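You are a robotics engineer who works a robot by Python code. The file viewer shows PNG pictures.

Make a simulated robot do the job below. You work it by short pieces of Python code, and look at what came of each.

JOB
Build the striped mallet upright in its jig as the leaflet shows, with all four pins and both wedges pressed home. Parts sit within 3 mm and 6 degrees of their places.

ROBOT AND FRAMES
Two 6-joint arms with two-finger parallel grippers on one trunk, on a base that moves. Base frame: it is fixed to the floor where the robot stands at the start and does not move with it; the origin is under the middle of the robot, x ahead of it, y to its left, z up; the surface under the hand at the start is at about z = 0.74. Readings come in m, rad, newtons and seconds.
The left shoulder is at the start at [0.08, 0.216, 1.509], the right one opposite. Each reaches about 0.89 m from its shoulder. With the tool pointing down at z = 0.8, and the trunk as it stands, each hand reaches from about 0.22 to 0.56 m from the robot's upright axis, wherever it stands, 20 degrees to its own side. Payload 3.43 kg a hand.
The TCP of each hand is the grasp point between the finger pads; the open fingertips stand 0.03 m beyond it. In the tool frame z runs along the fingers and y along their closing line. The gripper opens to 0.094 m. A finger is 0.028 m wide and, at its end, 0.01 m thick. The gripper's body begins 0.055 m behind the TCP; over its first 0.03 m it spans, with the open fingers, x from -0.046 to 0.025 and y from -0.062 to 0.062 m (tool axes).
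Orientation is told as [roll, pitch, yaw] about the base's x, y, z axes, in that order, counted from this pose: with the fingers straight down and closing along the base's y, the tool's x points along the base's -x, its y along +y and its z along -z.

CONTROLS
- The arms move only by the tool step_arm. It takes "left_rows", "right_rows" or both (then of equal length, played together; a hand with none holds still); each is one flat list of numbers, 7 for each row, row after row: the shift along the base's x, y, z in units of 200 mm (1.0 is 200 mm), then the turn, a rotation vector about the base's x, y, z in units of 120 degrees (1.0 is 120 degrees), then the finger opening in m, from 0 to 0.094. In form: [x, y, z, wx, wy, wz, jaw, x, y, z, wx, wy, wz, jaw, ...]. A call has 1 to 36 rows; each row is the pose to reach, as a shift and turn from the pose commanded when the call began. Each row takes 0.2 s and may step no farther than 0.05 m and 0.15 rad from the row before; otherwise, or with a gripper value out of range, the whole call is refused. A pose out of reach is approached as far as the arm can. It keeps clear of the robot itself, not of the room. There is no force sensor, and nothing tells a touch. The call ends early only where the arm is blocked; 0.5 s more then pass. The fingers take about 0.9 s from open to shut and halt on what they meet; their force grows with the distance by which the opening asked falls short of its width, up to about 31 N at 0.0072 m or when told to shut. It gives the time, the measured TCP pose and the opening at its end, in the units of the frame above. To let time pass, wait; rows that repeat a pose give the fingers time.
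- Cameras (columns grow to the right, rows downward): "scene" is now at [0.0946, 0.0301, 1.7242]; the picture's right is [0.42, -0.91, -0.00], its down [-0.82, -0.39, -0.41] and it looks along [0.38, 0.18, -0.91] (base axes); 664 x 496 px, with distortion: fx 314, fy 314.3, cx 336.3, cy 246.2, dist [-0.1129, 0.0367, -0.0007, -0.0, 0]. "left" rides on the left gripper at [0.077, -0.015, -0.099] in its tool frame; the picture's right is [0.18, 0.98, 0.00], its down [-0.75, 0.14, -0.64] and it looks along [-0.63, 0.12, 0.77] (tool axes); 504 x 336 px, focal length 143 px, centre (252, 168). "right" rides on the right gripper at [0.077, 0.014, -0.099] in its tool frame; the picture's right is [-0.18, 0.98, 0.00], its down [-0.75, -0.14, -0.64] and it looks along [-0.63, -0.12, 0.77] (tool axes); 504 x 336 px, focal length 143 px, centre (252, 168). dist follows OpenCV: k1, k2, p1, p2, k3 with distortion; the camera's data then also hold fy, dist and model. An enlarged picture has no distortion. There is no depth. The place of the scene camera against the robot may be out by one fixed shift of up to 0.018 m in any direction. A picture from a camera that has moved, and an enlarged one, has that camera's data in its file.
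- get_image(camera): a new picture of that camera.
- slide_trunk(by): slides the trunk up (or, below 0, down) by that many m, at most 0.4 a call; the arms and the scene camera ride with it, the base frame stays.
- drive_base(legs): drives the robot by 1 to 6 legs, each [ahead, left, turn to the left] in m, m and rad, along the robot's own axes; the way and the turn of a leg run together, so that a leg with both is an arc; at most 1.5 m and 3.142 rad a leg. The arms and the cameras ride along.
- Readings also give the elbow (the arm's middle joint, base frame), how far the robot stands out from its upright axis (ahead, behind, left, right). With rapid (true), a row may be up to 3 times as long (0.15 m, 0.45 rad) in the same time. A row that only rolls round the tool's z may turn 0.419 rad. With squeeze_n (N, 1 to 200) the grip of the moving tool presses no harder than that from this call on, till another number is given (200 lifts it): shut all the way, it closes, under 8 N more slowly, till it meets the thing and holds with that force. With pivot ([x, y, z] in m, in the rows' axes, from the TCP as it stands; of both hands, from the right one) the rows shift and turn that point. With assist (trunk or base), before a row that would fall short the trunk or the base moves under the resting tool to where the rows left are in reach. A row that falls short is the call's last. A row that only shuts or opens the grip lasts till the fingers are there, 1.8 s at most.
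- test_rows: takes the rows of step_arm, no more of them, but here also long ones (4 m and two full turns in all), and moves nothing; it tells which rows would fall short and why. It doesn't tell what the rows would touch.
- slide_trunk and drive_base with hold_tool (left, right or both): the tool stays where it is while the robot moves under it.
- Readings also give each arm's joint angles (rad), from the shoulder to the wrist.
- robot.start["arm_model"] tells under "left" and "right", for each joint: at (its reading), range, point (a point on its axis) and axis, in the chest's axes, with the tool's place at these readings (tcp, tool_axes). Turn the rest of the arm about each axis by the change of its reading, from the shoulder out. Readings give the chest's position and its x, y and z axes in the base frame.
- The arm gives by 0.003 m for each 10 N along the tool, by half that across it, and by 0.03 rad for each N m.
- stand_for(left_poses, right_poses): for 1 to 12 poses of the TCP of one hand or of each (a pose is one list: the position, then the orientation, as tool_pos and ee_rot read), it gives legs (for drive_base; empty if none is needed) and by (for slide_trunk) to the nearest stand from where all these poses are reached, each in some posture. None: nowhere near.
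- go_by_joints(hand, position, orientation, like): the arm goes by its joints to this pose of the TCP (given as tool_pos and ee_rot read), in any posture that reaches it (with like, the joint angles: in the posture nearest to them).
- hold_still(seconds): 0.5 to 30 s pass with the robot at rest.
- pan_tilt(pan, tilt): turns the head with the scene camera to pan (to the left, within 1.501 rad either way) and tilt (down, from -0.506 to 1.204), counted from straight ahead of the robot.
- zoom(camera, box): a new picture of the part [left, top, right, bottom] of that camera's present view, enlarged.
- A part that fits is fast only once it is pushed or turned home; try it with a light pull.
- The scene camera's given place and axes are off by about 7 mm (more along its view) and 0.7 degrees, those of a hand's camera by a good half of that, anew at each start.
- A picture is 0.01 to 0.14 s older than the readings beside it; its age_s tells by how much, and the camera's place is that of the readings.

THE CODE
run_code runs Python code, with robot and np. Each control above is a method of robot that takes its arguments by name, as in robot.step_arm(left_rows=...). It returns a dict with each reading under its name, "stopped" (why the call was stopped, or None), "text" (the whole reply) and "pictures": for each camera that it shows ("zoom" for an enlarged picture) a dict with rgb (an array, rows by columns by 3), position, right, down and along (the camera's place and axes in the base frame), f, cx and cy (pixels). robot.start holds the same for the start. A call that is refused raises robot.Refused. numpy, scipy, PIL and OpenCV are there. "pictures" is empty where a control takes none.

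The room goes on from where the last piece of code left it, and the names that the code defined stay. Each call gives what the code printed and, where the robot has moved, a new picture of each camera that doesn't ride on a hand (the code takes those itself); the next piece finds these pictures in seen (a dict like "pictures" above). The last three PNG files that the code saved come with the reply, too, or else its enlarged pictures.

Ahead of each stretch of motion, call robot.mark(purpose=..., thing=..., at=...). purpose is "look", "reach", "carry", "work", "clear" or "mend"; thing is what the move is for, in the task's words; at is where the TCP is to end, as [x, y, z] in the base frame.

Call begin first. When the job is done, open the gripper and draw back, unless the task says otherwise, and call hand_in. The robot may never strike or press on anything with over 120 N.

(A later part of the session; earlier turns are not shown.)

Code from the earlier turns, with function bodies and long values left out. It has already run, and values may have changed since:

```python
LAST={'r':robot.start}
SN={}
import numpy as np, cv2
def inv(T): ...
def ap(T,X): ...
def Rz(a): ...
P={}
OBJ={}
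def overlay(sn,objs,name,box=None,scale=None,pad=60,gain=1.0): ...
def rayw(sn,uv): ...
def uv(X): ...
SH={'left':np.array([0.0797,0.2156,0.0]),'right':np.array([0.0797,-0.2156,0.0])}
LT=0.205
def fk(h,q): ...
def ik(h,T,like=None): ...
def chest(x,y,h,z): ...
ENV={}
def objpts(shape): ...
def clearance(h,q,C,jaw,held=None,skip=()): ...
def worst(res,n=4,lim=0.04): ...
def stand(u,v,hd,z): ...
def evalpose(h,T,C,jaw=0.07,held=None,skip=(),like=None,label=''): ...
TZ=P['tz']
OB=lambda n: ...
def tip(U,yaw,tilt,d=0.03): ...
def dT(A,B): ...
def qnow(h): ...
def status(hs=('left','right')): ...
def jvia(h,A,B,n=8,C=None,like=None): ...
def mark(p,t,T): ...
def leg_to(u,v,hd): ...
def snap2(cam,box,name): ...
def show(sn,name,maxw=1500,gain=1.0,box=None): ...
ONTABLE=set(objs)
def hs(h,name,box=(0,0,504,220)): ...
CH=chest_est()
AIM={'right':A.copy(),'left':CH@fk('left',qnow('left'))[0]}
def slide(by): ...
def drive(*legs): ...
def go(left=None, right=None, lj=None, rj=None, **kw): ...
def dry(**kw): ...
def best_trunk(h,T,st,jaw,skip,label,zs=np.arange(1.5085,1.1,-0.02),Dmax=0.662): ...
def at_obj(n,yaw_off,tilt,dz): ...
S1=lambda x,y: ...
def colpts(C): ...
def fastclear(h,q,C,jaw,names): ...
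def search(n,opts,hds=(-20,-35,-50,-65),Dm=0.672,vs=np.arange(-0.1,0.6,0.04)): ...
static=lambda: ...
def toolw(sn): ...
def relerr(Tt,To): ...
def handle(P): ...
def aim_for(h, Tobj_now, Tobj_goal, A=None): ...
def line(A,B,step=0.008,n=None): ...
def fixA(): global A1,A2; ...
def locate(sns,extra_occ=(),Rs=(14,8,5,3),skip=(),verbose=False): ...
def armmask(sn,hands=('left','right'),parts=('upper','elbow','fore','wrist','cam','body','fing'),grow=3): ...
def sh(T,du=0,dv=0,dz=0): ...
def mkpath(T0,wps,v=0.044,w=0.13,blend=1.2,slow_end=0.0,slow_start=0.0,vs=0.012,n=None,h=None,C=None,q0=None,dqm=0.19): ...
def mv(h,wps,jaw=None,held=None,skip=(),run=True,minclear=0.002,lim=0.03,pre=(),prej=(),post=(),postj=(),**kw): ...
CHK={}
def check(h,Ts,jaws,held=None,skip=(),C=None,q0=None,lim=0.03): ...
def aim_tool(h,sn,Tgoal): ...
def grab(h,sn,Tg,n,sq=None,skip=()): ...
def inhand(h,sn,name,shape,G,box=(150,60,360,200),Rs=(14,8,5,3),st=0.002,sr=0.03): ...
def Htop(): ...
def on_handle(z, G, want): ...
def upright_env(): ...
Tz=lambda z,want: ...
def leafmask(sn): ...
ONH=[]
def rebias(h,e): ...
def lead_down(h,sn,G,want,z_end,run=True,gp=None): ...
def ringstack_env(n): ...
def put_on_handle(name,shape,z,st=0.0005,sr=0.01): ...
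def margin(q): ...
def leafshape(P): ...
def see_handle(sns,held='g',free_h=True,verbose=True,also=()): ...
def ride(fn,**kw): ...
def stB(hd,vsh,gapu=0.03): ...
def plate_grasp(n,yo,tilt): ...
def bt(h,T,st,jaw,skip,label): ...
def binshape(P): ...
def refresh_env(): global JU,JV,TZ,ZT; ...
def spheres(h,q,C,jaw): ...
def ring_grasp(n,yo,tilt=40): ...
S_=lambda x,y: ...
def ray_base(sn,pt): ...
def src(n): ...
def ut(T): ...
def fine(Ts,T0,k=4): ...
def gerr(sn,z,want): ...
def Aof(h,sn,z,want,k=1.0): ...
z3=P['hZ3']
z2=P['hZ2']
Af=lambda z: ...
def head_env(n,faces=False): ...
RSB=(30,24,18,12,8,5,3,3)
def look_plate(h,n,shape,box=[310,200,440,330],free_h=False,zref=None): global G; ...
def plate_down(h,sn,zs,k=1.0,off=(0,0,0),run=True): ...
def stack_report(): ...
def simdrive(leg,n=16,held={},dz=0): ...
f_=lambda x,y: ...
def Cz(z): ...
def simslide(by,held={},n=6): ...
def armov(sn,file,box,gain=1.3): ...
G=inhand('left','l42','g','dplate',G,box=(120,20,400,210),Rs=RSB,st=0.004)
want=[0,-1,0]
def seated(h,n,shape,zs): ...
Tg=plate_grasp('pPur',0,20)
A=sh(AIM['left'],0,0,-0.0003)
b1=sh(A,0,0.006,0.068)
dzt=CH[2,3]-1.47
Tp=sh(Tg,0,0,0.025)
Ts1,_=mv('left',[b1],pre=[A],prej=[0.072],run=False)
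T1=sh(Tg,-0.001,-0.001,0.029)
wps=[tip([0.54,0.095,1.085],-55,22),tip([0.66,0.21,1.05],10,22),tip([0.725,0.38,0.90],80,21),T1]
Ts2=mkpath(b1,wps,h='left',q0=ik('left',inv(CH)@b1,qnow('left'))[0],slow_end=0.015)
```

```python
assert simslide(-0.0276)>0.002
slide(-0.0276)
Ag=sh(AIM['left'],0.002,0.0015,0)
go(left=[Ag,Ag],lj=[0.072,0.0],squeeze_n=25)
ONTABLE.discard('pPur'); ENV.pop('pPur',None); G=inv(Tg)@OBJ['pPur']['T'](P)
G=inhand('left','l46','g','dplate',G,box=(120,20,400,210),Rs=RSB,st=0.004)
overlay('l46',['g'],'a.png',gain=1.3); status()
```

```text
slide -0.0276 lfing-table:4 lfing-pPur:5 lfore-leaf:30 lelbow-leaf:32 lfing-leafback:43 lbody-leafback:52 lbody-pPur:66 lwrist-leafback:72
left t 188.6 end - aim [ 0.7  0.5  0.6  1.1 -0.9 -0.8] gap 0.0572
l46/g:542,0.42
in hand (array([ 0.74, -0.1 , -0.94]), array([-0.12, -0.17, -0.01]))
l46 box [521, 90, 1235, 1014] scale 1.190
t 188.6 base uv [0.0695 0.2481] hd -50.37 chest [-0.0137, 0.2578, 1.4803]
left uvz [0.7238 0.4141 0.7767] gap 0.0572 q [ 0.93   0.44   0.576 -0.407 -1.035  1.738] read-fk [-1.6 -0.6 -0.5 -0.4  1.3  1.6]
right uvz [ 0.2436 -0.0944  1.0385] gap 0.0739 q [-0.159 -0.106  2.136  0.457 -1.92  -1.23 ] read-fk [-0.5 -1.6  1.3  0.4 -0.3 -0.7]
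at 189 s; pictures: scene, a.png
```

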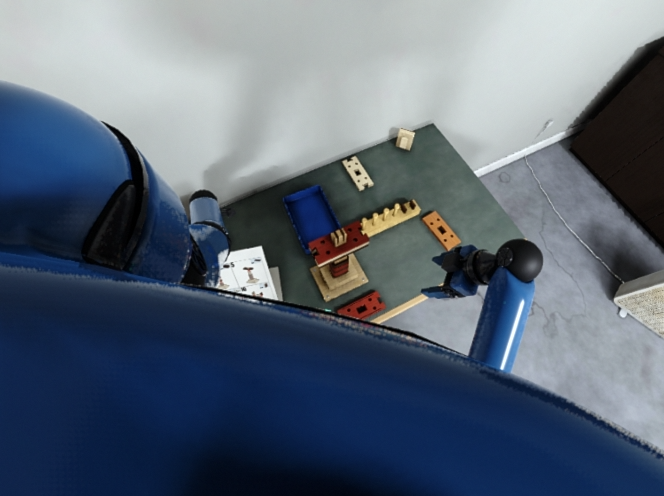

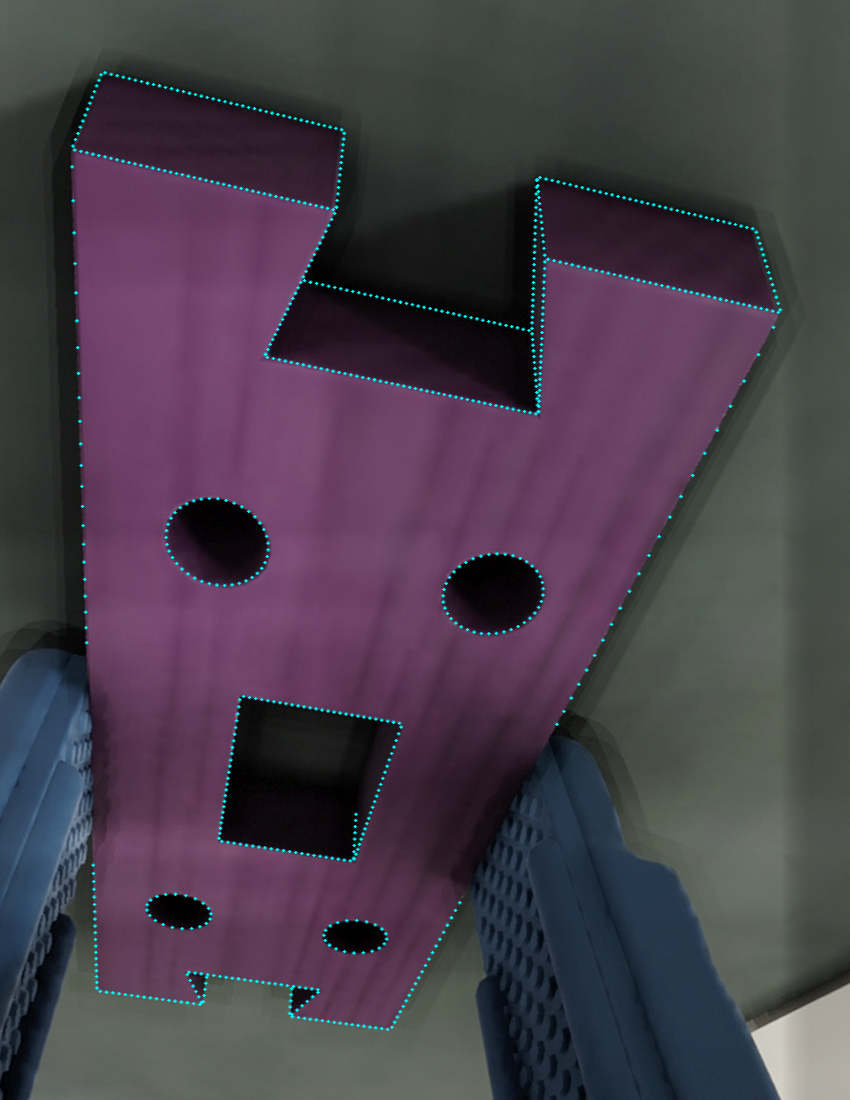

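```python
gp=ap(G,objpts('dplate'))
mark('carry','purple plate',Tz(z2+0.042,want))
slide(1.5085-CH[2,3])
Ta=sh(Tz(z3+0.008,want),0.0002,-0.0015,0.0005); A=AIM['left']
wps=[tip([0.725,0.37,0.90],80,21),tip([0.67,0.20,1.055],10,22),tip([0.54,0.095,1.085],-55,22),sh(Ta,0.012,0.003,0.011),Ta]
Ts,js=mv('left',wps,held=gp,run=False,slow_end=0.012,lim=0.06)
assert check('left',fine(Ts,A),[0.057]*200,gp,lim=0.06) and CHK['min']>0.005
go(left=Ts)
look_plate('left',47,'dplate',box=[280,190,410,320])
```

```text
left 29 rows; margin 0.10 j5 @26 dq 0.19 Dmax 0.668 qend [-0.01 -0.23  2.39  0.22 -1.87 -0.57] | held-tenon:8@28 fing-tenon:21@27 held-table:34@0 fing-table:38@0 fore-leaf:51@1 fing-leafback:52@0 held-head:52@28
every row is in reach
left 116 rows; margin 0.10 j5 @107 dq 0.05 Dmax 0.672 qend [-0.01 -0.23  2.39  0.22 -1.87 -0.57] | held-tenon:8@115 fing-tenon:21@110 held-table:30@0 fing-table:33@0 fore-leaf:51@7 fing-leafback:51@0 held-head:52@115
left t 196.0 end - aim [-0.7 -1.2  0.9  4.7 -0.5 -3.6] gap 0.0572
l47/g:561,0.41
in hand (array([ 0.2 , -0.06, -0.16]), array([0.07, 0.03, 0.04]))
l47 jit [-0.4193 -0.6297  0.475  -0.3301  0.4726 -0.4112] n 654
s47 jit [-0.4243  5.1196 -1.2274 -0.6049  0.3242  1.2506] n 963
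l47/H:16,0.17 l47/pl1:65,0.14 l47/pl2:164,0.76 l47/pl3:265,0.58 s47/H:24,1.77 s47/ring1:44,0.17 s47/ring2:35,0.20 s47/ring3:42,0.44 s47/ring4:33,0.16 s47/ring5:67,0.31 s47/pl1:115,0.14 s47/pl2:139,0.17 s47/pl3:183,0.32
hand cam (array([-0.06, -2.32,  9.31]), array([ 0.27, -0.04, -0.18]))
s47/gw:176,0.31
scene [-0.17 -2.57  9.02] tool-aim [-0.1607 -0.79    1.    ]
l47 box [1240, 0, 1953, 1133] scale 0.971
s47 box [116, 77, 610, 741] scale 1.657
at 196 s; pictures: scene, a.png, b.png
```

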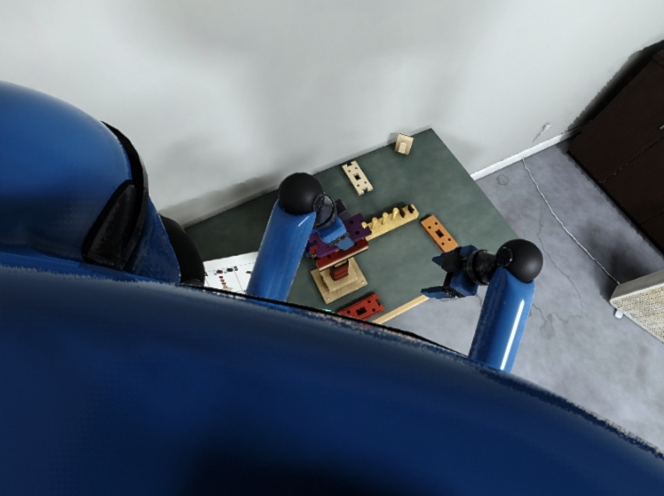

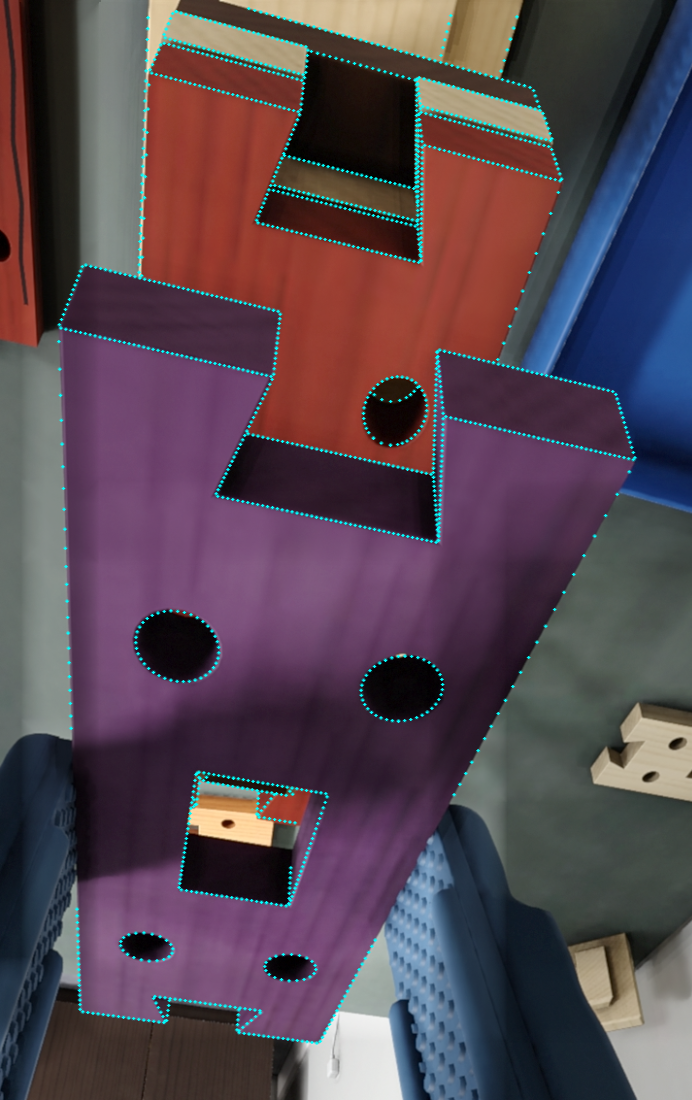

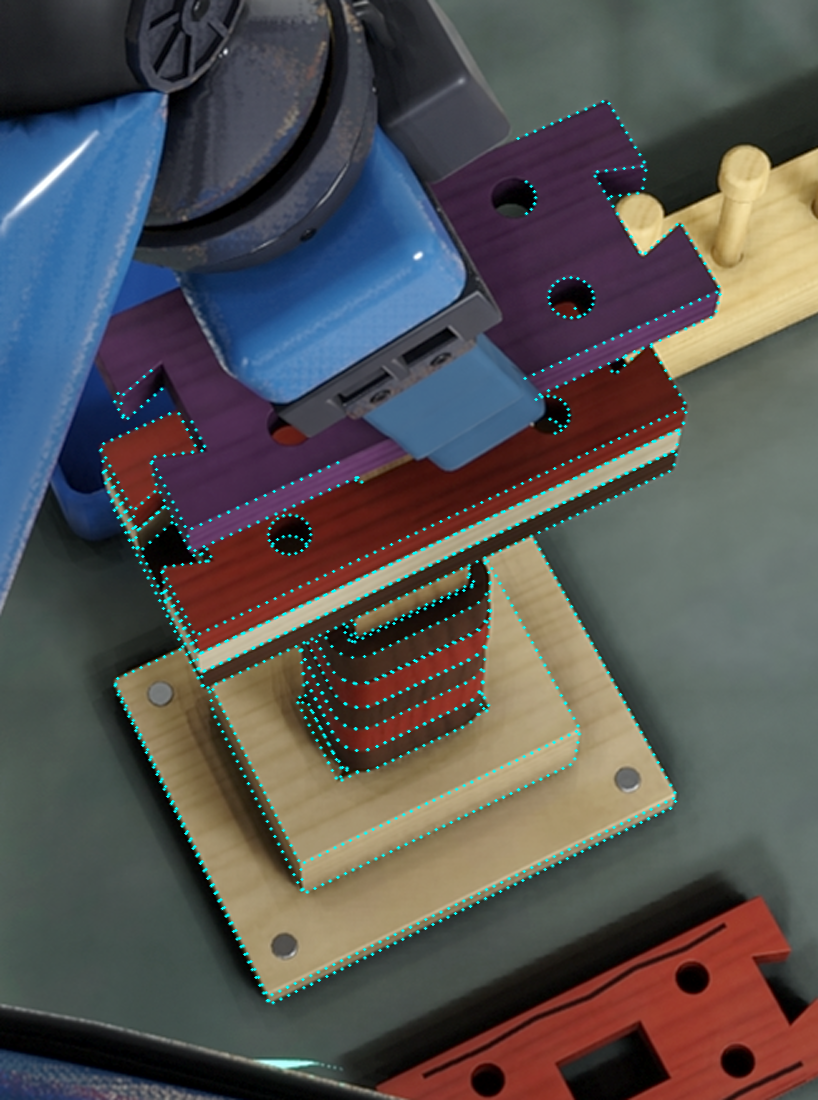

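```python
plate_down('left','l47',z2+0.042-0.0008,k=0.5)
seated('left',48,'dplate',z2+0.042)
```

```text
left 8 rows; margin 0.15 j5 @0 dq 0.05 Dmax 0.359 qend [-0.01 -0.3   2.26  0.22 -1.68 -0.62] | fing-tenon:18@4
every row is in reach
left t 197.9 end - aim [-0.8 -1.7  2.6  2.7 -3.8 -6.7] gap 0.0572
l48/g:519,0.48
in hand (array([-0.01,  0.04, -0.08]), array([-0.01,  0.02,  0.02]))
l48 jit [ 0.2    -1.0916  0.4721  1.479   0.8274 -0.6614] n 693
handle (array([-0.05, -0.1 ,  0.76]), array([ 0.22, -0.08,  0.01])) top uv [0.4336 0.0648 1.0527]
vs seat (array([-0.72,  0.16,  0.63]), array([-0.07, -0.16, -0.18]))
tool-aim [-0.9178 -0.2183  1.9   ]
l48 box [1240, 0, 1953, 1134] scale 0.970
at 198 s; pictures: scene, a.png
```

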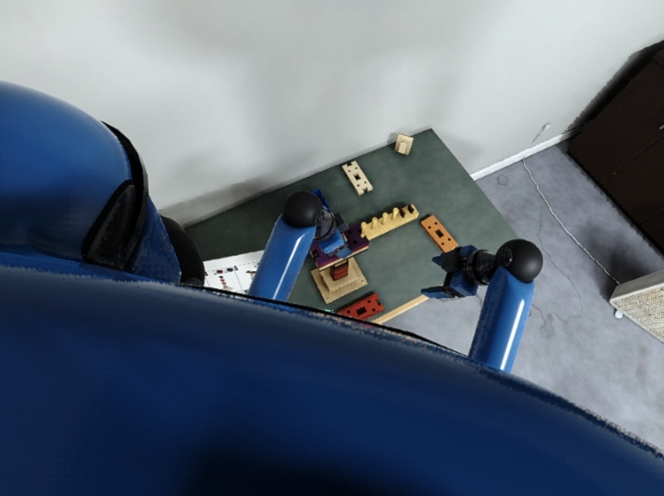

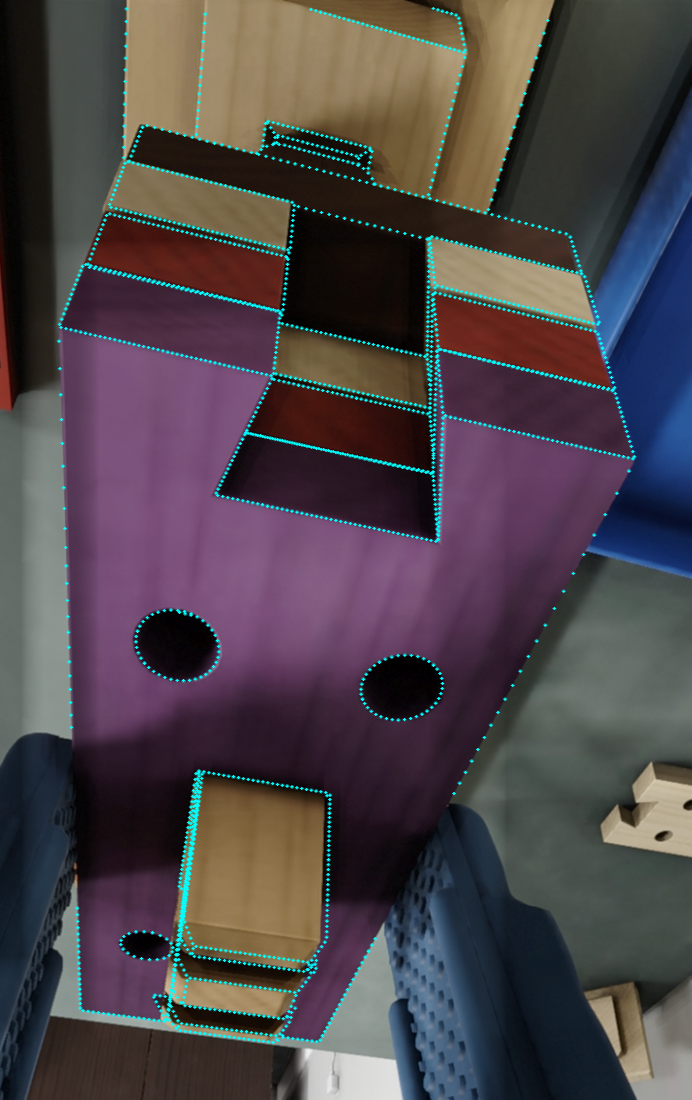

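```python
def plane(sn,p1,p2):
    o,d1=rayw(sn,p1); _,d2=rayw(sn,p2); C=SN[sn]['chest'].copy(); C[2,3]=0; Ci=inv(C); n=Ci[:3,:3]@np.cross(d1,d2); n/=np.linalg.norm(n); return n,ap(Ci,o)
s40=1/0.496; s41=1/0.7062
pl={'a40':plane('r40',np.array([960,175])*s40,np.array([1480,755])*s40),'b40':plane('r40',np.array([1000,160])*s40,np.array([1480,447])*s40),
    'a41':plane('r41',np.array([760,308])*s41,np.array([1300,905])*s41),'b41':plane('r41',np.array([800,258])*s41,np.array([1490,712])*s41),
    'x32':plane('r32',np.array([1225,3])*s40,np.array([1495,128])*s40)}
s30=1/0.481
pl['p30']=plane('r30',np.array([1075,405])*s30,np.array([1208,583])*s30); pl['q30']=plane('r30',np.array([1110,368])*s30,np.array([1348,583])*s30)
def inter(a,b,z):
    (n1,o1),(n2,o2)=pl[a],pl[b]; return np.linalg.solve(np.array([n1,n2,[0,0,1]]),[n1@o1,n2@o2,z])[:2].round(3)
for a,b in[('a40','p30'),('a41','p30'),('b40','q30'),('b41','q30')]: print(a,b,[inter(a,b,z) for z in(0.3,0.70,0.74,1.0)])
print(LT, SH)
```

```text
a40 p30 [array([0.109, 0.219]), array([0.112, 0.138]), array([0.112, 0.13 ]), array([0.114, 0.077])]
a41 p30 [array([0.117, 0.208]), array([0.157, 0.083]), array([0.16, 0.07]), array([ 0.186, -0.012])]
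b40 q30 [array([0.128, 0.188]), array([0.106, 0.091]), array([0.103, 0.081]), array([0.089, 0.018])]
b41 q30 [array([0.2  , 0.119]), array([0.173, 0.026]), array([0.17 , 0.016]), array([ 0.152, -0.044])]
0.205 {'left': array([0.0797, 0.2156, 0.    ]), 'right': array([ 0.0797, -0.2156,  0.    ])}
at 198 s; pictures: none, as the robot has not moved
```

```python
def colpts(C): return uv(ap(C,[[-.2,.137,0],[-.2,-.137,0],[.115,.137,0],[.115,-.137,0],[.17,.03,0],[.17,-.03,0]]))
HT=OBJ['H']['T'](P); Hu,Hv=uv(Htop()[:3,3])[:2]; Z0=HT[2,3]+z2; print(Hu,Hv,Z0)
def feas(h,T,C):
    qs=ik(h,inv(C)@T,np.array([0,.5,0,1.2,0,-1.5,0]))
    if not qs: return -1,None
    q=qs[0]; D=np.linalg.norm(fk(h,q)[2]-SH[h]); return min(margin(q).min(),(0.676-D)*10),q
def zmax(h,T,st,need=0.04):
    for z in np.arange(1.5085,1.15,-0.01):
        if feas(h,T,stand(*st,z))[0]>need: return z
    return 0
def face_grasp(n,tilt,hgt=0.058,xo=-0.009):
    o=OB(n); a=np.radians(o[2]); return tip([o[0]+xo*np.cos(a),o[1]+xo*np.sin(a),TZ+hgt],(o[2]+360)%360-180,tilt)
def face_place(sgn,tilt,dz,hgt=0.058,xo=0.009): return tip([Hu,Hv+sgn*(0.07+xo),Z0+hgt+dz],90*sgn,tilt)
print(OB('F1'),OB('F2'),OB('pW2'),OB('pOr'))
for st in[(0.047,-0.028,0),(0.07,-0.03,0),(0.07,0.0,10),(0.07,-0.05,10),(0.07,-0.05,20),(0.07,-0.1,20),(0.07,-0.1,30),(0.07,-0.1,0),(0.07,-0.15,35)]:
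    C=stand(*st,1.5085); print(st,'gap %.3f'%(0.26-colpts(C)[:,0].max()))
    for t in(25,30,35):
        print('  t',t,'W2 pick z %.2f'%zmax('right',plate_grasp('pW2',0,t),st),'place %.2f'%feas('right',tip([Hu,Hv+.006,1.08],90,t),C)[0],
          '| F1 pick z %.2f'%zmax('right',face_grasp('F1',t),st),'place %.2f %.2f'%tuple(feas('right',face_place(1,t,d),C)[0] for d in(0.065,0)),
          '| F2 pick z %.2f'%zmax('left',face_grasp('F2',t),st),'place %.2f %.2f'%tuple(feas('left',face_place(-1,t,d),C)[0] for d in(0.065,0)))
```

```text
0.4336028444176991 0.06477708584629938 0.9667704858900918
[  0.7908  -0.3936 132.7034] [   0.2915    0.4666 -150.8094] [ 0.7579 -0.1738 -0.0708] [ 0.4181 -0.3215  5.6166]
(0.047, -0.028, 0) gap 0.043
  t 25 W2 pick z 1.35 place 0.15 | F1 pick z 1.29 place 0.21 0.22 | F2 pick z 1.20 place 0.00 0.20
  t 30 W2 pick z 1.37 place 0.22 | F1 pick z 1.31 place 0.25 0.25 | F2 pick z 1.17 place 0.05 0.24
  t 35 W2 pick z 1.38 place 0.29 | F1 pick z 1.32 place 0.28 0.28 | F2 pick z 0.00 place 0.10 0.27
(0.07, -0.03, 0) gap 0.020
  t 25 W2 pick z 1.38 place 0.16 | F1 pick z 1.34 place 0.17 0.17 | F2 pick z 0.00 place 0.00 0.20
  t 30 W2 pick z 1.40 place 0.23 | F1 pick z 1.35 place 0.21 0.21 | F2 pick z 1.17 place 0.05 0.24
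  t 35 W2 pick z 1.41 place 0.30 | F1 pick z 1.36 place 0.24 0.24 | F2 pick z 0.00 place 0.10 0.28
(0.07, 0.0, 10) gap 0.017
  t 25 W2 pick z 1.43 place 0.12 | F1 pick z 1.38 place 0.15 0.35 | F2 pick z 0.00 place 0.05 0.24
  t 30 W2 pick z 1.44 place 0.19 | F1 pick z 1.39 place 0.23 0.41 | F2 pick z 0.00 place 0.10 0.28
  t 35 W2 pick z 1.44 place 0.26 | F1 pick z 1.40 place 0.32 0.45 | F2 pick z 0.00 place 0.16 0.33
(0.07, -0.05, 10) gap 0.017
  t 25 W2 pick z 1.42 place 0.16 | F1 pick z 1.39 place 0.20 0.28 | F2 pick z 1.23 place -0.01 0.18
  t 30 W2 pick z 1.43 place 0.24 | F1 pick z 1.40 place 0.28 0.31 | F2 pick z 1.20 place 0.04 0.22
  t 35 W2 pick z 1.44 place 0.32 | F1 pick z 1.41 place 0.34 0.34 | F2 pick z 1.17 place 0.08 0.25
(0.07, -0.05, 20) gap 0.020
  t 25 W2 pick z 1.46 place 0.16 | F1 pick z 1.43 place 0.18 0.38 | F2 pick z 1.51 place 0.01 0.19
  t 30 W2 pick z 1.47 place 0.24 | F1 pick z 1.44 place 0.27 0.46 | F2 pick z 1.51 place 0.05 0.22
  t 35 W2 pick z 1.47 place 0.30 | F1 pick z 1.44 place 0.36 0.49 | F2 pick z 1.19 place 0.09 0.26
(0.07, -0.1, 20) gap 0.020
  t 25 W2 pick z 1.45 place 0.19 | F1 pick z 1.44 place 0.23 0.34 | F2 pick z 1.51 place -0.05 0.13
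  t 30 W2 pick z 1.46 place 0.28 | F1 pick z 1.45 place 0.31 0.37 | F2 pick z 1.51 place -0.02 0.16
  t 35 W2 pick z 1.46 place 0.37 | F1 pick z 1.45 place 0.40 0.40 | F2 pick z 1.51 place 0.02 0.18
(0.07, -0.1, 30) gap 0.022
  t 25 W2 pick z 1.48 place 0.19 | F1 pick z 1.47 place 0.20 0.41 | F2 pick z 1.51 place -0.03 0.14
  t 30 W2 pick z 1.48 place 0.28 | F1 pick z 1.47 place 0.30 0.50 | F2 pick z 1.51 place 0.00 0.17
  t 35 W2 pick z 1.49 place 0.28 | F1 pick z 1.48 place 0.40 0.55 | F2 pick z 1.51 place 0.04 0.19
(0.07, -0.1, 0) gap 0.020
  t 25 W2 pick z 1.37 place 0.18 | F1 pick z 1.35 place 0.07 0.07 | F2 pick z 1.51 place -0.09 0.11
  t 30 W2 pick z 1.38 place 0.21 | F1 pick z 1.36 place 0.09 0.09 | F2 pick z 1.51 place -0.05 0.13
  t 35 W2 pick z 1.39 place 0.24 | F1 pick z 1.36 place 0.12 0.12 | F2 pick z 1.51 place -0.02 0.15
(0.07, -0.15, 35) gap 0.017
  t 25 W2 pick z 1.48 place 0.21 | F1 pick z 1.48 place 0.23 0.43 | F2 pick z 1.51 place -0.07 0.10
  t 30 W2 pick z 1.49 place 0.31 | F1 pick z 1.49 place 0.33 0.53 | F2 pick z 1.51 place -0.04 0.12
  t 35 W2 pick z 1.49 place 0.33 | F1 pick z 1.49 place 0.43 0.55 | F2 pick z 1.51 place -0.02 0.13
at 198 s; pictures: none, as the robot has not moved
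```

```python
def best(fn,opts):
    r=[(fn(o),o) for o in opts]; return max(r,key=lambda a:a[0])
def mm(h,Ts,C): return min(feas(h,T,C)[0] for T in Ts)
PINS=[OB('pin%d'%i) for i in range(4)]; ZP=Z0+0.084
def rad(h,U,C): d=np.array(U[:2])-uv(ap(C,SH[h]))[:2]; return np.degrees(np.arctan2(d[1],d[0]))
def rate(st,z=1.5085):
    C=stand(*st,z); out={}
    out['W2']=best(lambda t:mm('right',[plate_grasp('pW2',0,t),tip([Hu,Hv+.006,1.08],90,t),tip([Hu,Hv+.006,Z0+.065],90,t)],C),(25,30,35,40,45))
    out['F1']=best(lambda t:mm('right',[face_grasp('F1',t),face_place(1,t,0.065),face_place(1,t,0)],C),(25,30,35,40,45,50))
    out['F2']=best(lambda t:mm('left',[face_grasp('F2',t),face_place(-1,t,0.065),face_place(-1,t,0)],C),(25,30,35,40,45,50))
    out['Or']=best(lambda t:mm('right',[plate_grasp('pOr',0,t),tip([Hu,Hv+.006,1.08],90,t)],C),(15,20,25,30,35,40))
    for h in('right','left'):
        def f(t):
            r=[]
            for U,zz in[(PINS[0],TZ+0.093),(PINS[3],TZ+0.093),(PINS[3],TZ+0.19),([Hu-.015,Hv-.037],ZP+0.10),([Hu-.015,Hv+.037],ZP+0.10),([Hu+.015,Hv+.037],ZP+0.005)]:
                r.append(max(feas(h,tip([U[0],U[1],zz],rad(h,U,C)+d,t),C)[0] for d in(-40,-20,0,20,40)))
            return min(r)
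        out['pin'+h[0]]=best(f,(20,30,40,50))
    return out
for hd in(10,20,30,40):
    for v in(-0.1,-0.05,0.0,0.04):
        u=0.26-0.025-colpts(stand(0,0,hd,0))[:,0].max()
        print('%.3f %.2f %d'%(u,v,hd),' '.join('%s %.2f@%d'%(k,*x) for k,x in rate((u,v,hd)).items()))
```

```text
0.062 -0.10 10 W2 -1.00@25 F1 -1.00@25 F2 0.08@50 Or 0.08@20 pinr 0.30@50 pinl 0.09@50
0.062 -0.05 10 W2 -1.00@25 F1 -1.00@25 F2 0.02@30 Or -0.04@15 pinr 0.20@50 pinl 0.11@50
0.062 0.00 10 W2 -1.00@25 F1 -1.00@25 F2 -0.07@25 Or -0.02@15 pinr 0.12@50 pinl 0.02@50
0.062 0.04 10 W2 -1.00@25 F1 -1.00@25 F2 -0.15@25 Or 0.01@20 pinr 0.07@50 pinl -1.00@20
0.065 -0.10 20 W2 -1.00@25 F1 -1.00@25 F2 0.11@50 Or -0.16@15 pinr 0.20@50 pinl 0.14@50
0.065 -0.05 20 W2 -1.00@25 F1 -1.00@25 F2 0.05@30 Or -0.13@15 pinr 0.11@50 pinl 0.00@40
0.065 0.00 20 W2 -1.00@25 F1 -1.00@25 F2 0.02@25 Or -0.05@15 pinr 0.04@50 pinl -1.00@20
0.065 0.04 20 W2 -1.00@25 F1 -1.00@25 F2 0.03@25 Or 0.02@40 pinr -0.06@40 pinl -1.00@20
0.067 -0.10 30 W2 -1.00@25 F1 -1.00@25 F2 0.13@50 Or -0.22@15 pinr 0.11@50 pinl -0.01@40
0.067 -0.05 30 W2 -1.00@25 F1 -1.00@25 F2 0.15@40 Or -0.14@40 pinr 0.04@50 pinl -1.00@20
0.067 0.00 30 W2 -1.00@25 F1 -1.00@25 F2 0.18@40 Or -0.05@15 pinr -0.08@40 pinl -1.00@20
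0.067 0.04 30 W2 -1.00@25 F1 -1.00@25 F2 0.18@50 Or 0.04@30 pinr -0.11@50 pinl -1.00@20
0.059 -0.10 40 W2 -0.01@35 F1 -1.00@25 F2 0.15@50 Or -0.20@15 pinr 0.05@50 pinl -1.00@20
0.059 -0.05 40 W2 -0.00@35 F1 -1.00@25 F2 0.23@50 Or -0.10@15 pinr -0.02@50 pinl -1.00@20
0.059 0.00 40 W2 -0.04@30 F1 -1.00@25 F2 0.16@50 Or -0.02@20 pinr -0.06@50 pinl -1.00@20
0.059 0.04 40 W2 -0.26@35 F1 -1.00@25 F2 0.07@50 Or -0.04@15 pinr -0.11@50 pinl -1.00@20
at 198 s; pictures: none, as the robot has not moved
```

```python
def pinrate(C,t,h='right',ds=(-40,-20,0,20,40)):
    r=[]
    for U,zz in[(PINS[0],TZ+0.093),(PINS[3],TZ+0.093),(PINS[3],TZ+0.135),([Hu-.015,Hv-.037],ZP+0.095),([Hu-.015,Hv+.037],ZP+0.095),([Hu+.015,Hv+.037],ZP+0.005)]:
        r.append(max(feas(h,tip([U[0],U[1],zz],rad(h,U,C)+d,t),C)[0] for d in ds))
    return min(r)
for hd in(0,10,20):
  for u in(0.06,0.02,-0.02):
    for v in(-0.16,-0.12,-0.08):
        st=(u,v,hd); C=stand(*st,1.5085)
        f2=best(lambda t:mm('left',[face_grasp('F2',t),face_place(-1,t,0.062),face_place(-1,t,0)],C),(25,30,35,40,45,50,55))
        f1=[(t,zmax('right',face_grasp('F1',t),st),mm('right',[face_place(1,t,0.062),face_place(1,t,0)],C)) for t in(35,)][0]
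        w2=[(t,zmax('right',plate_grasp('pW2',0,t),st),mm('right',[tip([Hu,Hv+.006,1.08],90,t)],C)) for t in(30,)][0]
        orr=best(lambda t:mm('right',[plate_grasp('pOr',0,t),tip([Hu,Hv+.006,1.08],90,t)],C),(10,15,20,25,30))
        print(st,'F2 %.2f@%d'%f2,'| F1 @%d z%.2f %.2f'%f1,'| W2 @%d z%.2f %.2f'%w2,'| Or %.2f@%d'%orr,'| pins',[round(float(pinrate(C,t)),2) for t in(20,25,30,35,40)])
```

```text
(0.06, -0.16, 0) F2 -0.08@55 | F1 @35 z1.34 0.05 | W2 @30 z1.34 0.13 | Or 0.13@30 | pins [0.02, 0.06, 0.09, 0.12, 0.15]
(0.06, -0.12, 0) F2 0.01@55 | F1 @35 z1.35 0.11 | W2 @30 z1.36 0.19 | Or 0.19@30 | pins [-0.0, 0.07, 0.14, 0.17, 0.2]
(0.06, -0.08, 0) F2 0.10@55 | F1 @35 z1.35 0.17 | W2 @30 z1.37 0.27 | Or 0.25@30 | pins [-0.04, 0.06, 0.12, 0.18, 0.25]
(0.02, -0.16, 0) F2 -0.04@55 | F1 @35 z1.27 0.11 | W2 @30 z1.28 0.19 | Or 0.19@30 | pins [0.07, 0.12, 0.14, 0.17, 0.2]
(0.02, -0.12, 0) F2 0.04@55 | F1 @35 z1.28 0.17 | W2 @30 z1.31 0.26 | Or 0.26@30 | pins [0.03, 0.12, 0.18, 0.22, 0.25]
(0.02, -0.08, 0) F2 0.11@55 | F1 @35 z1.28 0.23 | W2 @30 z1.32 0.29 | Or 0.29@30 | pins [-0.01, 0.09, 0.18, 0.21, 0.29]
(-0.02, -0.16, 0) F2 -0.01@55 | F1 @35 z1.16 0.17 | W2 @30 z1.21 0.25 | Or 0.25@30 | pins [0.11, 0.17, 0.19, 0.22, 0.24]
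(-0.02, -0.12, 0) F2 0.07@55 | F1 @35 z1.17 0.23 | W2 @30 z1.23 0.31 | Or 0.31@30 | pins [0.07, 0.15, 0.21, 0.27, 0.3]
(-0.02, -0.08, 0) F2 0.13@55 | F1 @35 z1.17 0.29 | W2 @30 z1.25 0.30 | Or 0.30@30 | pins [0.03, 0.12, 0.21, 0.25, 0.32]
(0.06, -0.16, 10) F2 -0.02@55 | F1 @35 z1.40 0.19 | W2 @30 z1.39 0.26 | Or 0.26@30 | pins [-0.0, 0.09, 0.16, 0.23, 0.29]
(0.06, -0.12, 10) F2 0.07@55 | F1 @35 z1.40 0.24 | W2 @30 z1.41 0.31 | Or 0.15@20 | pins [-0.04, 0.06, 0.17, 0.23, 0.24]
(0.06, -0.08, 10) F2 0.08@55 | F1 @35 z1.40 0.30 | W2 @30 z1.42 0.27 | Or 0.04@15 | pins [-0.07, 0.04, 0.15, 0.16, 0.18]
(0.02, -0.16, 10) F2 0.01@55 | F1 @35 z1.34 0.25 | W2 @30 z1.35 0.34 | Or 0.34@30 | pins [0.02, 0.11, 0.21, 0.25, 0.33]
(0.02, -0.12, 10) F2 0.09@55 | F1 @35 z1.34 0.31 | W2 @30 z1.36 0.31 | Or 0.24@25 | pins [-0.01, 0.08, 0.18, 0.26, 0.31]
(0.02, -0.08, 10) F2 0.10@55 | F1 @35 z1.34 0.38 | W2 @30 z1.37 0.26 | Or 0.12@20 | pins [-0.05, 0.05, 0.16, 0.23, 0.22]
(-0.02, -0.16, 10) F2 0.05@55 | F1 @35 z1.26 0.32 | W2 @30 z1.29 0.37 | Or 0.37@30 | pins [0.06, 0.14, 0.23, 0.29, 0.36]
(-0.02, -0.12, 10) F2 0.12@55 | F1 @35 z1.27 0.37 | W2 @30 z1.31 0.32 | Or 0.32@30 | pins [0.02, 0.1, 0.2, 0.31, 0.36]
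(-0.02, -0.08, 10) F2 0.14@55 | F1 @35 z1.27 0.41 | W2 @30 z1.32 0.27 | Or 0.20@25 | pins [-0.02, 0.08, 0.18, 0.29, 0.3]
(0.06, -0.16, 20) F2 0.02@55 | F1 @35 z1.44 0.33 | W2 @30 z1.43 0.33 | Or 0.09@15 | pins [-0.04, 0.06, 0.16, 0.24, 0.23]
(0.06, -0.12, 20) F2 0.10@55 | F1 @35 z1.44 0.38 | W2 @30 z1.44 0.29 | Or -0.08@10 | pins [-0.07, 0.03, 0.14, 0.15, 0.17]
(0.06, -0.08, 20) F2 0.09@40 | F1 @35 z1.44 0.39 | W2 @30 z1.45 0.26 | Or -0.10@10 | pins [-0.09, 0.02, 0.08, 0.07, 0.15]
(0.02, -0.16, 20) F2 0.06@55 | F1 @35 z1.39 0.40 | W2 @30 z1.39 0.33 | Or 0.13@20 | pins [-0.02, 0.07, 0.18, 0.27, 0.29]
(0.02, -0.12, 20) F2 0.13@55 | F1 @35 z1.39 0.43 | W2 @30 z1.41 0.28 | Or -0.00@10 | pins [-0.05, 0.05, 0.16, 0.21, 0.2]
(0.02, -0.08, 20) F2 0.15@55 | F1 @35 z1.39 0.38 | W2 @30 z1.42 0.24 | Or -0.04@10 | pins [-0.08, 0.03, 0.12, 0.13, 0.17]
(-0.02, -0.16, 20) F2 0.08@50 | F1 @35 z1.33 0.47 | W2 @30 z1.35 0.33 | Or 0.19@20 | pins [0.01, 0.1, 0.2, 0.31, 0.36]
(-0.02, -0.12, 20) F2 0.16@55 | F1 @35 z1.33 0.43 | W2 @30 z1.36 0.28 | Or 0.08@15 | pins [-0.03, 0.07, 0.17, 0.25, 0.27]
(-0.02, -0.08, 20) F2 0.23@55 | F1 @35 z1.33 0.38 | W2 @30 z1.37 0.23 | Or 0.04@15 | pins [-0.06, 0.05, 0.16, 0.21, 0.19]
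at 198 s; pictures: none, as the robot has not moved
```

```python
for hd in(15,22,30):
  for u in(0.03,0.0,-0.03):
    for v in(-0.10,-0.06,-0.02):
        st=(u,v,hd); C=stand(*st,1.5085)
        f2=[(feas('left',face_grasp('F2',t),C)[0],feas('left',face_place(-1,t,0.062),C)[0]) for t in(35,40)]
        f1=[(t,zmax('right',face_grasp('F1',t),st),mm('right',[face_place(1,t,0.062),face_place(1,t,0)],C)) for t in(35,)][0]
        w2=[(t,zmax('right',plate_grasp('pW2',0,t),st),mm('right',[tip([Hu,Hv+.006,1.08],90,t)],C)) for t in(30,)][0]
        o1=best(lambda t:mm('right',[plate_grasp('pOr',0,t),tip([Hu,Hv+.006,1.08],90,t)],C),(15,20,25,30))
        o2=best(lambda t:mm('right',[plate_grasp('pOr',180,t),tip([Hu,Hv+.006,1.08],90,t)],C),(15,20,25,30))
        print(st,'F2',np.round(f2,2).tolist(),'| F1 @%d z%.2f %.2f'%f1,'| W2 @%d z%.2f %.2f'%w2,'| Or %.2f@%d'%o1,'%.2f@%d'%o2,'| pins',[round(float(pinrate(C,t)),2) for t in(30,35,40)])
```

```text
(0.03, -0.1, 15) F2 [[0.17, 0.03], [0.15, 0.06]] | F1 @35 z1.38 0.40 | W2 @30 z1.40 0.27 | Or 0.06@15 0.03@15 | pins [0.16, 0.21, 0.19]
(0.03, -0.06, 15) F2 [[0.08, 0.09], [0.06, 0.13]] | F1 @35 z1.38 0.37 | W2 @30 z1.41 0.23 | Or -0.01@15 0.10@25 | pins [0.12, 0.12, 0.17]
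(0.03, -0.02, 15) F2 [[0.01, 0.15], [-0.02, 0.19]] | F1 @35 z1.37 0.33 | W2 @30 z1.42 0.19 | Or -0.01@15 0.12@25 | pins [0.07, 0.07, 0.14]
(0.0, -0.1, 15) F2 [[0.23, 0.05], [0.2, 0.08]] | F1 @35 z1.34 0.42 | W2 @30 z1.37 0.27 | Or 0.10@20 0.02@15 | pins [0.17, 0.24, 0.24]
(0.0, -0.06, 15) F2 [[0.14, 0.11], [0.12, 0.14]] | F1 @35 z1.33 0.37 | W2 @30 z1.38 0.23 | Or 0.03@15 0.09@20 | pins [0.15, 0.18, 0.18]
(0.0, -0.02, 15) F2 [[0.07, 0.16], [0.04, 0.2]] | F1 @35 z1.33 0.32 | W2 @30 z1.38 0.18 | Or 0.05@20 0.05@20 | pins [0.11, 0.11, 0.16]
(-0.03, -0.1, 15) F2 [[0.29, 0.08], [0.26, 0.11]] | F1 @35 z1.28 0.42 | W2 @30 z1.33 0.28 | Or 0.15@20 0.02@15 | pins [0.18, 0.29, 0.3]
(-0.03, -0.06, 15) F2 [[0.2, 0.13], [0.18, 0.16]] | F1 @35 z1.28 0.37 | W2 @30 z1.34 0.23 | Or 0.10@20 0.07@20 | pins [0.16, 0.24, 0.23]
(-0.03, -0.02, 15) F2 [[0.14, 0.18], [0.11, 0.22]] | F1 @35 z1.27 0.32 | W2 @30 z1.34 0.18 | Or 0.09@25 0.02@20 | pins [0.15, 0.17, 0.18]
(0.03, -0.1, 22) F2 [[0.24, 0.05], [0.22, 0.08]] | F1 @35 z1.41 0.40 | W2 @30 z1.43 0.26 | Or -0.09@15 0.08@20 | pins [0.13, 0.13, 0.17]
(0.03, -0.06, 22) F2 [[0.15, 0.11], [0.13, 0.14]] | F1 @35 z1.41 0.36 | W2 @30 z1.43 0.22 | Or -0.08@15 0.15@25 | pins [0.07, 0.07, 0.14]
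(0.03, -0.02, 22) F2 [[0.11, 0.16], [0.07, 0.2]] | F1 @35 z1.40 0.32 | W2 @30 z1.44 0.18 | Or -0.03@15 0.12@30 | pins [-0.0, 0.06, 0.08]
(0.0, -0.1, 22) F2 [[0.3, 0.08], [0.27, 0.11]] | F1 @35 z1.37 0.40 | W2 @30 z1.40 0.25 | Or -0.01@15 0.06@20 | pins [0.16, 0.18, 0.18]
(0.0, -0.06, 22) F2 [[0.24, 0.13], [0.2, 0.16]] | F1 @35 z1.37 0.35 | W2 @30 z1.40 0.21 | Or -0.00@15 0.14@25 | pins [0.11, 0.11, 0.16]
(0.0, -0.02, 22) F2 [[0.24, 0.18], [0.21, 0.22]] | F1 @35 z1.36 0.30 | W2 @30 z1.41 0.16 | Or 0.01@20 0.10@25 | pins [0.05, 0.07, 0.13]
(-0.03, -0.1, 22) F2 [[0.39, 0.11], [0.35, 0.14]] | F1 @35 z1.32 0.40 | W2 @30 z1.36 0.25 | Or 0.06@15 0.06@15 | pins [0.16, 0.24, 0.22]
(-0.03, -0.06, 22) F2 [[0.37, 0.16], [0.33, 0.19]] | F1 @35 z1.32 0.34 | W2 @30 z1.37 0.20 | Or 0.04@20 0.08@20 | pins [0.15, 0.16, 0.18]
(-0.03, -0.02, 22) F2 [[0.37, 0.21], [0.34, 0.25]] | F1 @35 z1.31 0.29 | W2 @30 z1.37 0.16 | Or 0.05@25 0.04@20 | pins [0.1, 0.1, 0.16]
(0.03, -0.1, 30) F2 [[0.41, 0.08], [0.37, 0.11]] | F1 @35 z1.43 0.38 | W2 @30 z1.45 0.25 | Or -0.15@15 0.13@25 | pins [0.07, 0.07, 0.14]
(0.03, -0.06, 30) F2 [[0.38, 0.13], [0.34, 0.16]] | F1 @35 z1.43 0.35 | W2 @30 z1.46 0.21 | Or -0.09@15 0.20@30 | pins [-0.01, 0.05, 0.07]
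(0.03, -0.02, 30) F2 [[0.38, 0.18], [0.34, 0.22]] | F1 @35 z1.42 0.31 | W2 @30 z1.46 0.17 | Or -0.04@15 0.17@30 | pins [-0.04, -0.01, 0.01]
(0.0, -0.1, 30) F2 [[0.48, 0.11], [0.46, 0.13]] | F1 @35 z1.40 0.37 | W2 @30 z1.42 0.24 | Or -0.08@15 0.11@25 | pins [0.1, 0.1, 0.16]
(0.0, -0.06, 30) F2 [[0.5, 0.16], [0.47, 0.19]] | F1 @35 z1.39 0.33 | W2 @30 z1.43 0.19 | Or -0.03@15 0.12@25 | pins [0.04, 0.06, 0.12]
(0.0, -0.02, 30) F2 [[0.52, 0.21], [0.48, 0.24]] | F1 @35 z1.38 0.28 | W2 @30 z1.43 0.15 | Or 0.01@20 0.08@25 | pins [-0.03, 0.05, 0.05]
(-0.03, -0.1, 30) F2 [[0.37, 0.14], [0.35, 0.17]] | F1 @35 z1.36 0.37 | W2 @30 z1.39 0.23 | Or -0.01@15 0.09@25 | pins [0.15, 0.15, 0.18]
(-0.03, -0.06, 30) F2 [[0.53, 0.19], [0.51, 0.22]] | F1 @35 z1.35 0.32 | W2 @30 z1.40 0.18 | Or 0.00@20 0.11@25 | pins [0.1, 0.08, 0.16]
(-0.03, -0.02, 30) F2 [[0.65, 0.24], [0.62, 0.28]] | F1 @35 z1.34 0.27 | W2 @30 z1.40 0.13 | Or 0.04@25 0.03@25 | pins [0.03, 0.06, 0.11]
at 198 s; pictures: none, as the robot has not moved
```

```python
head_env(4); 
if 'pl4' not in ONH: put_on_handle('pl4','dplate',z2+0.042)
SC=(0.01,-0.07,21); CC=stand(*SC,1.5085)
Tg=plate_grasp('pW2',0,30)
for z in(1.43,1.42,1.41,1.40): evalpose('right',Tg,stand(*SC,z),0.074,skip=['pW2'],label='%.2f'%z)
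dzt=1.5085-1.41
WR=CH@inv(CC)@sh(Tg,0,0,0.04+dzt); print(ut(WR))
A=sh(AIM['left'],0.0005,0,0)
b1=sh(A,0,0.008,0.06)
Rr=mkpath(AIM['right'],jvia('right',AIM['right'],WR,5),h='right'); check('right',Rr,[0.074]*99,lim=0.08)
Ll=[A]+mkpath(A,[b1],h='left'); check('left',Ll,[0.072]*99,lim=0.08)
def simdrive2(leg,qs,jaws,n=24,held={}):
    x,y,hd=LAST['r']['robot x, y, heading']; C0=chest(x,y,hd,CH[2,3]); res={}; col=9
    for k in range(n+1):
        t=k/n; a=leg[2]*t; d=Rz(hd+a/2)[:2,:2]@(np.array(leg[:2])*t*np.sinc(a/2/np.pi)); C=chest(x+d[0],y+d[1],hd+a,CH[2,3])@inv(C0)@CH
        col=min(col,0.26-colpts(C)[:,0].max())
        for h in('left','right'):
            for kk,v in clearance(h,qs[h],C,jaws[h],held.get(h)).items(): res[(h[0]+kk[0],kk[1])]=min(v,res.get((h[0]+kk[0],kk[1]),9))
    print('end uv',uv([x+d[0],y+d[1]]),'col gap %.3f'%col,worst(res,10,0.12))
leg=leg_to(*SC); print(leg)
qs={'left':ik('left',inv(CH)@b1,qnow('left'))[0],'right':ik('right',inv(CH)@WR,qnow('right'))[0]}; print(qs)
simdrive2(leg,qs,{'left':0.072,'right':0.074})
print(ut(CC@inv(CH)@b1))
```

```text
1.43 q [ 0.22  0.66  0.29 -0.17 -0.44  0.28] D 0.683 margin 0.25(j3) fing-table:3
1.42 q [ 0.22  0.57  0.51 -0.13 -0.57  0.24] D 0.677 margin 0.48(j3) fing-table:3
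1.41 q [ 0.22  0.53  0.63 -0.12 -0.64  0.22] D 0.670 margin 0.59(j3) fing-table:3
1.40 q [ 0.22  0.5   0.72 -0.11 -0.7   0.21] D 0.663 margin 0.68(j3) fing-table:3
tip [ 0.2078 -0.4998  0.8881] z [ 0.157 -0.475 -0.866] y [ 0.949  0.314 -0.   ]
right 18 rows; margin 0.11 j5 @0 dq 0.11 Dmax 0.643 qend [ 0.22  0.44  0.91 -0.1  -0.84  0.19] | 
left 5 rows; margin 0.11 j5 @4 dq 0.07 Dmax 0.360 qend [ 0.02 -0.25  2.42  0.24 -1.89 -0.59] | fing-head:6@0 fing-tenon:25@0 body-tenon:44@0 fing-shaft:49@0 wrist-tenon:64@0 body-head:65@0
[0.024661518214170893, -0.34464317755086943, 1.2455943472304816]
{'left': array([ 0.016 , -0.2473,  0.    ,  2.4181,  0.2355, -1.8939, -0.5935]), 'right': array([ 0.2249,  0.4392,  0.    ,  0.9137, -0.0961, -0.836 ,  0.1884])}
end uv [ 0.01 -0.07] col gap 0.013 lfing-tenon:31 lfing-head:49 rfing-wall:87 lbody-tenon:103 rbody-wall:104 lfing-shaft:106 lfing-leaf:110 rcam-pin3:116 rfing-F1:116
tip [0.2965 0.2202 1.0762] z [ 0.322 -0.109 -0.94 ] y [ 0.312  0.95  -0.003]
at 198 s; pictures: none, as the robot has not moved
```

```python
mark('clear','purple plate',b1)
Ll=[A]+mkpath(A,[b1],h='left',n=7); Rr2=[AIM['right']]+Rr
assert dry(left=Ll+[Ll[-1]]*(len(Rr2)-len(Ll)),right=Rr2)
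go(left=[A],lj=[0.072])
go(left=Ll[1:],right=Rr)
snap2('scene',[280,190,410,320],'s49'); see_handle(['s49'],held=None); stack_report(); overlay('s49',['H','jig']+ONH,'b.png',gain=1.3)
mark('reach','second white plate',Tg)
leg=leg_to(*SC); simdrive(leg)
r=drive(leg); status()
snap2('scene',[0,0,664,496],'s50'); show('s50','a.png',gain=1.2)
```

```text
every row is in reach
left t 199.3 end - aim [-1.4 -1.  -0.8  4.3 -2.2  3.2] gap 0.0723
left t 203.9 end - aim [-0.5 -0.7 -0.4  3.5 -2.4  3.7] gap 0.0723
right t 203.9 end - aim [ 0.4 -0.8 -0.3  1.  -1.3  0.6] gap 0.0739
s49 jit [-0.2895  3.8357 -0.3099 -0.8409  0.2104  2.4966] n 938
s49/H:27,1.75 s49/ring1:44,0.14 s49/ring2:35,0.11 s49/ring3:42,0.44 s49/ring4:37,0.10 s49/ring5:57,0.49 s49/pl1:112,0.15 s49/pl2:117,0.11 s49/pl3:129,0.20 s49/pl4:222,0.23
handle (array([-0.23,  0.26,  0.65]), array([-0.08,  0.16, -0.  ])) top uv [0.4317 0.0659 1.0526]
pl1 (array([ -1.17,  -1.83, 215.47]), array([ 0.33, -0.06,  0.12]))
pl2 (array([ -0.62,  -1.79, 229.43]), array([ 0.67, -0.08,  0.21]))
pl3 (array([  0.39,  -1.94, 243.36]), array([0.29, 0.14, 0.16]))
pl4 (array([ -1.31,  -1.89, 257.35]), array([ 0.53, -0.14,  0.15]))
s49 box [112, 139, 592, 743] scale 1.821
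end uv [ 0.01 -0.07] col gap 0.013 lfing-tenon:32 lfing-head:49 rfing-wall:86
t 207.6 base uv [ 0.0077 -0.0695] hd 20.28 chest [0.0265, -0.0608, 1.5076]
left uvz [0.2859 0.2233 1.1046] gap 0.0723 q [ 0.009 -0.248  2.421  0.229 -1.894 -0.586] read-fk [ 1.9 -0.5  1.5 -0.6 -0.4 -0.4]
right uvz [ 0.7443 -0.1778  0.9146] gap 0.0739 q [ 0.225  0.44   0.915 -0.093 -0.836  0.185] read-fk [ 0.7 -3.   0.6  1.4  0.8 -1.6]
s50 scale 0.3880 (2882, 3866, 3)
at 208 s; pictures: scene, b.png, a.png
```

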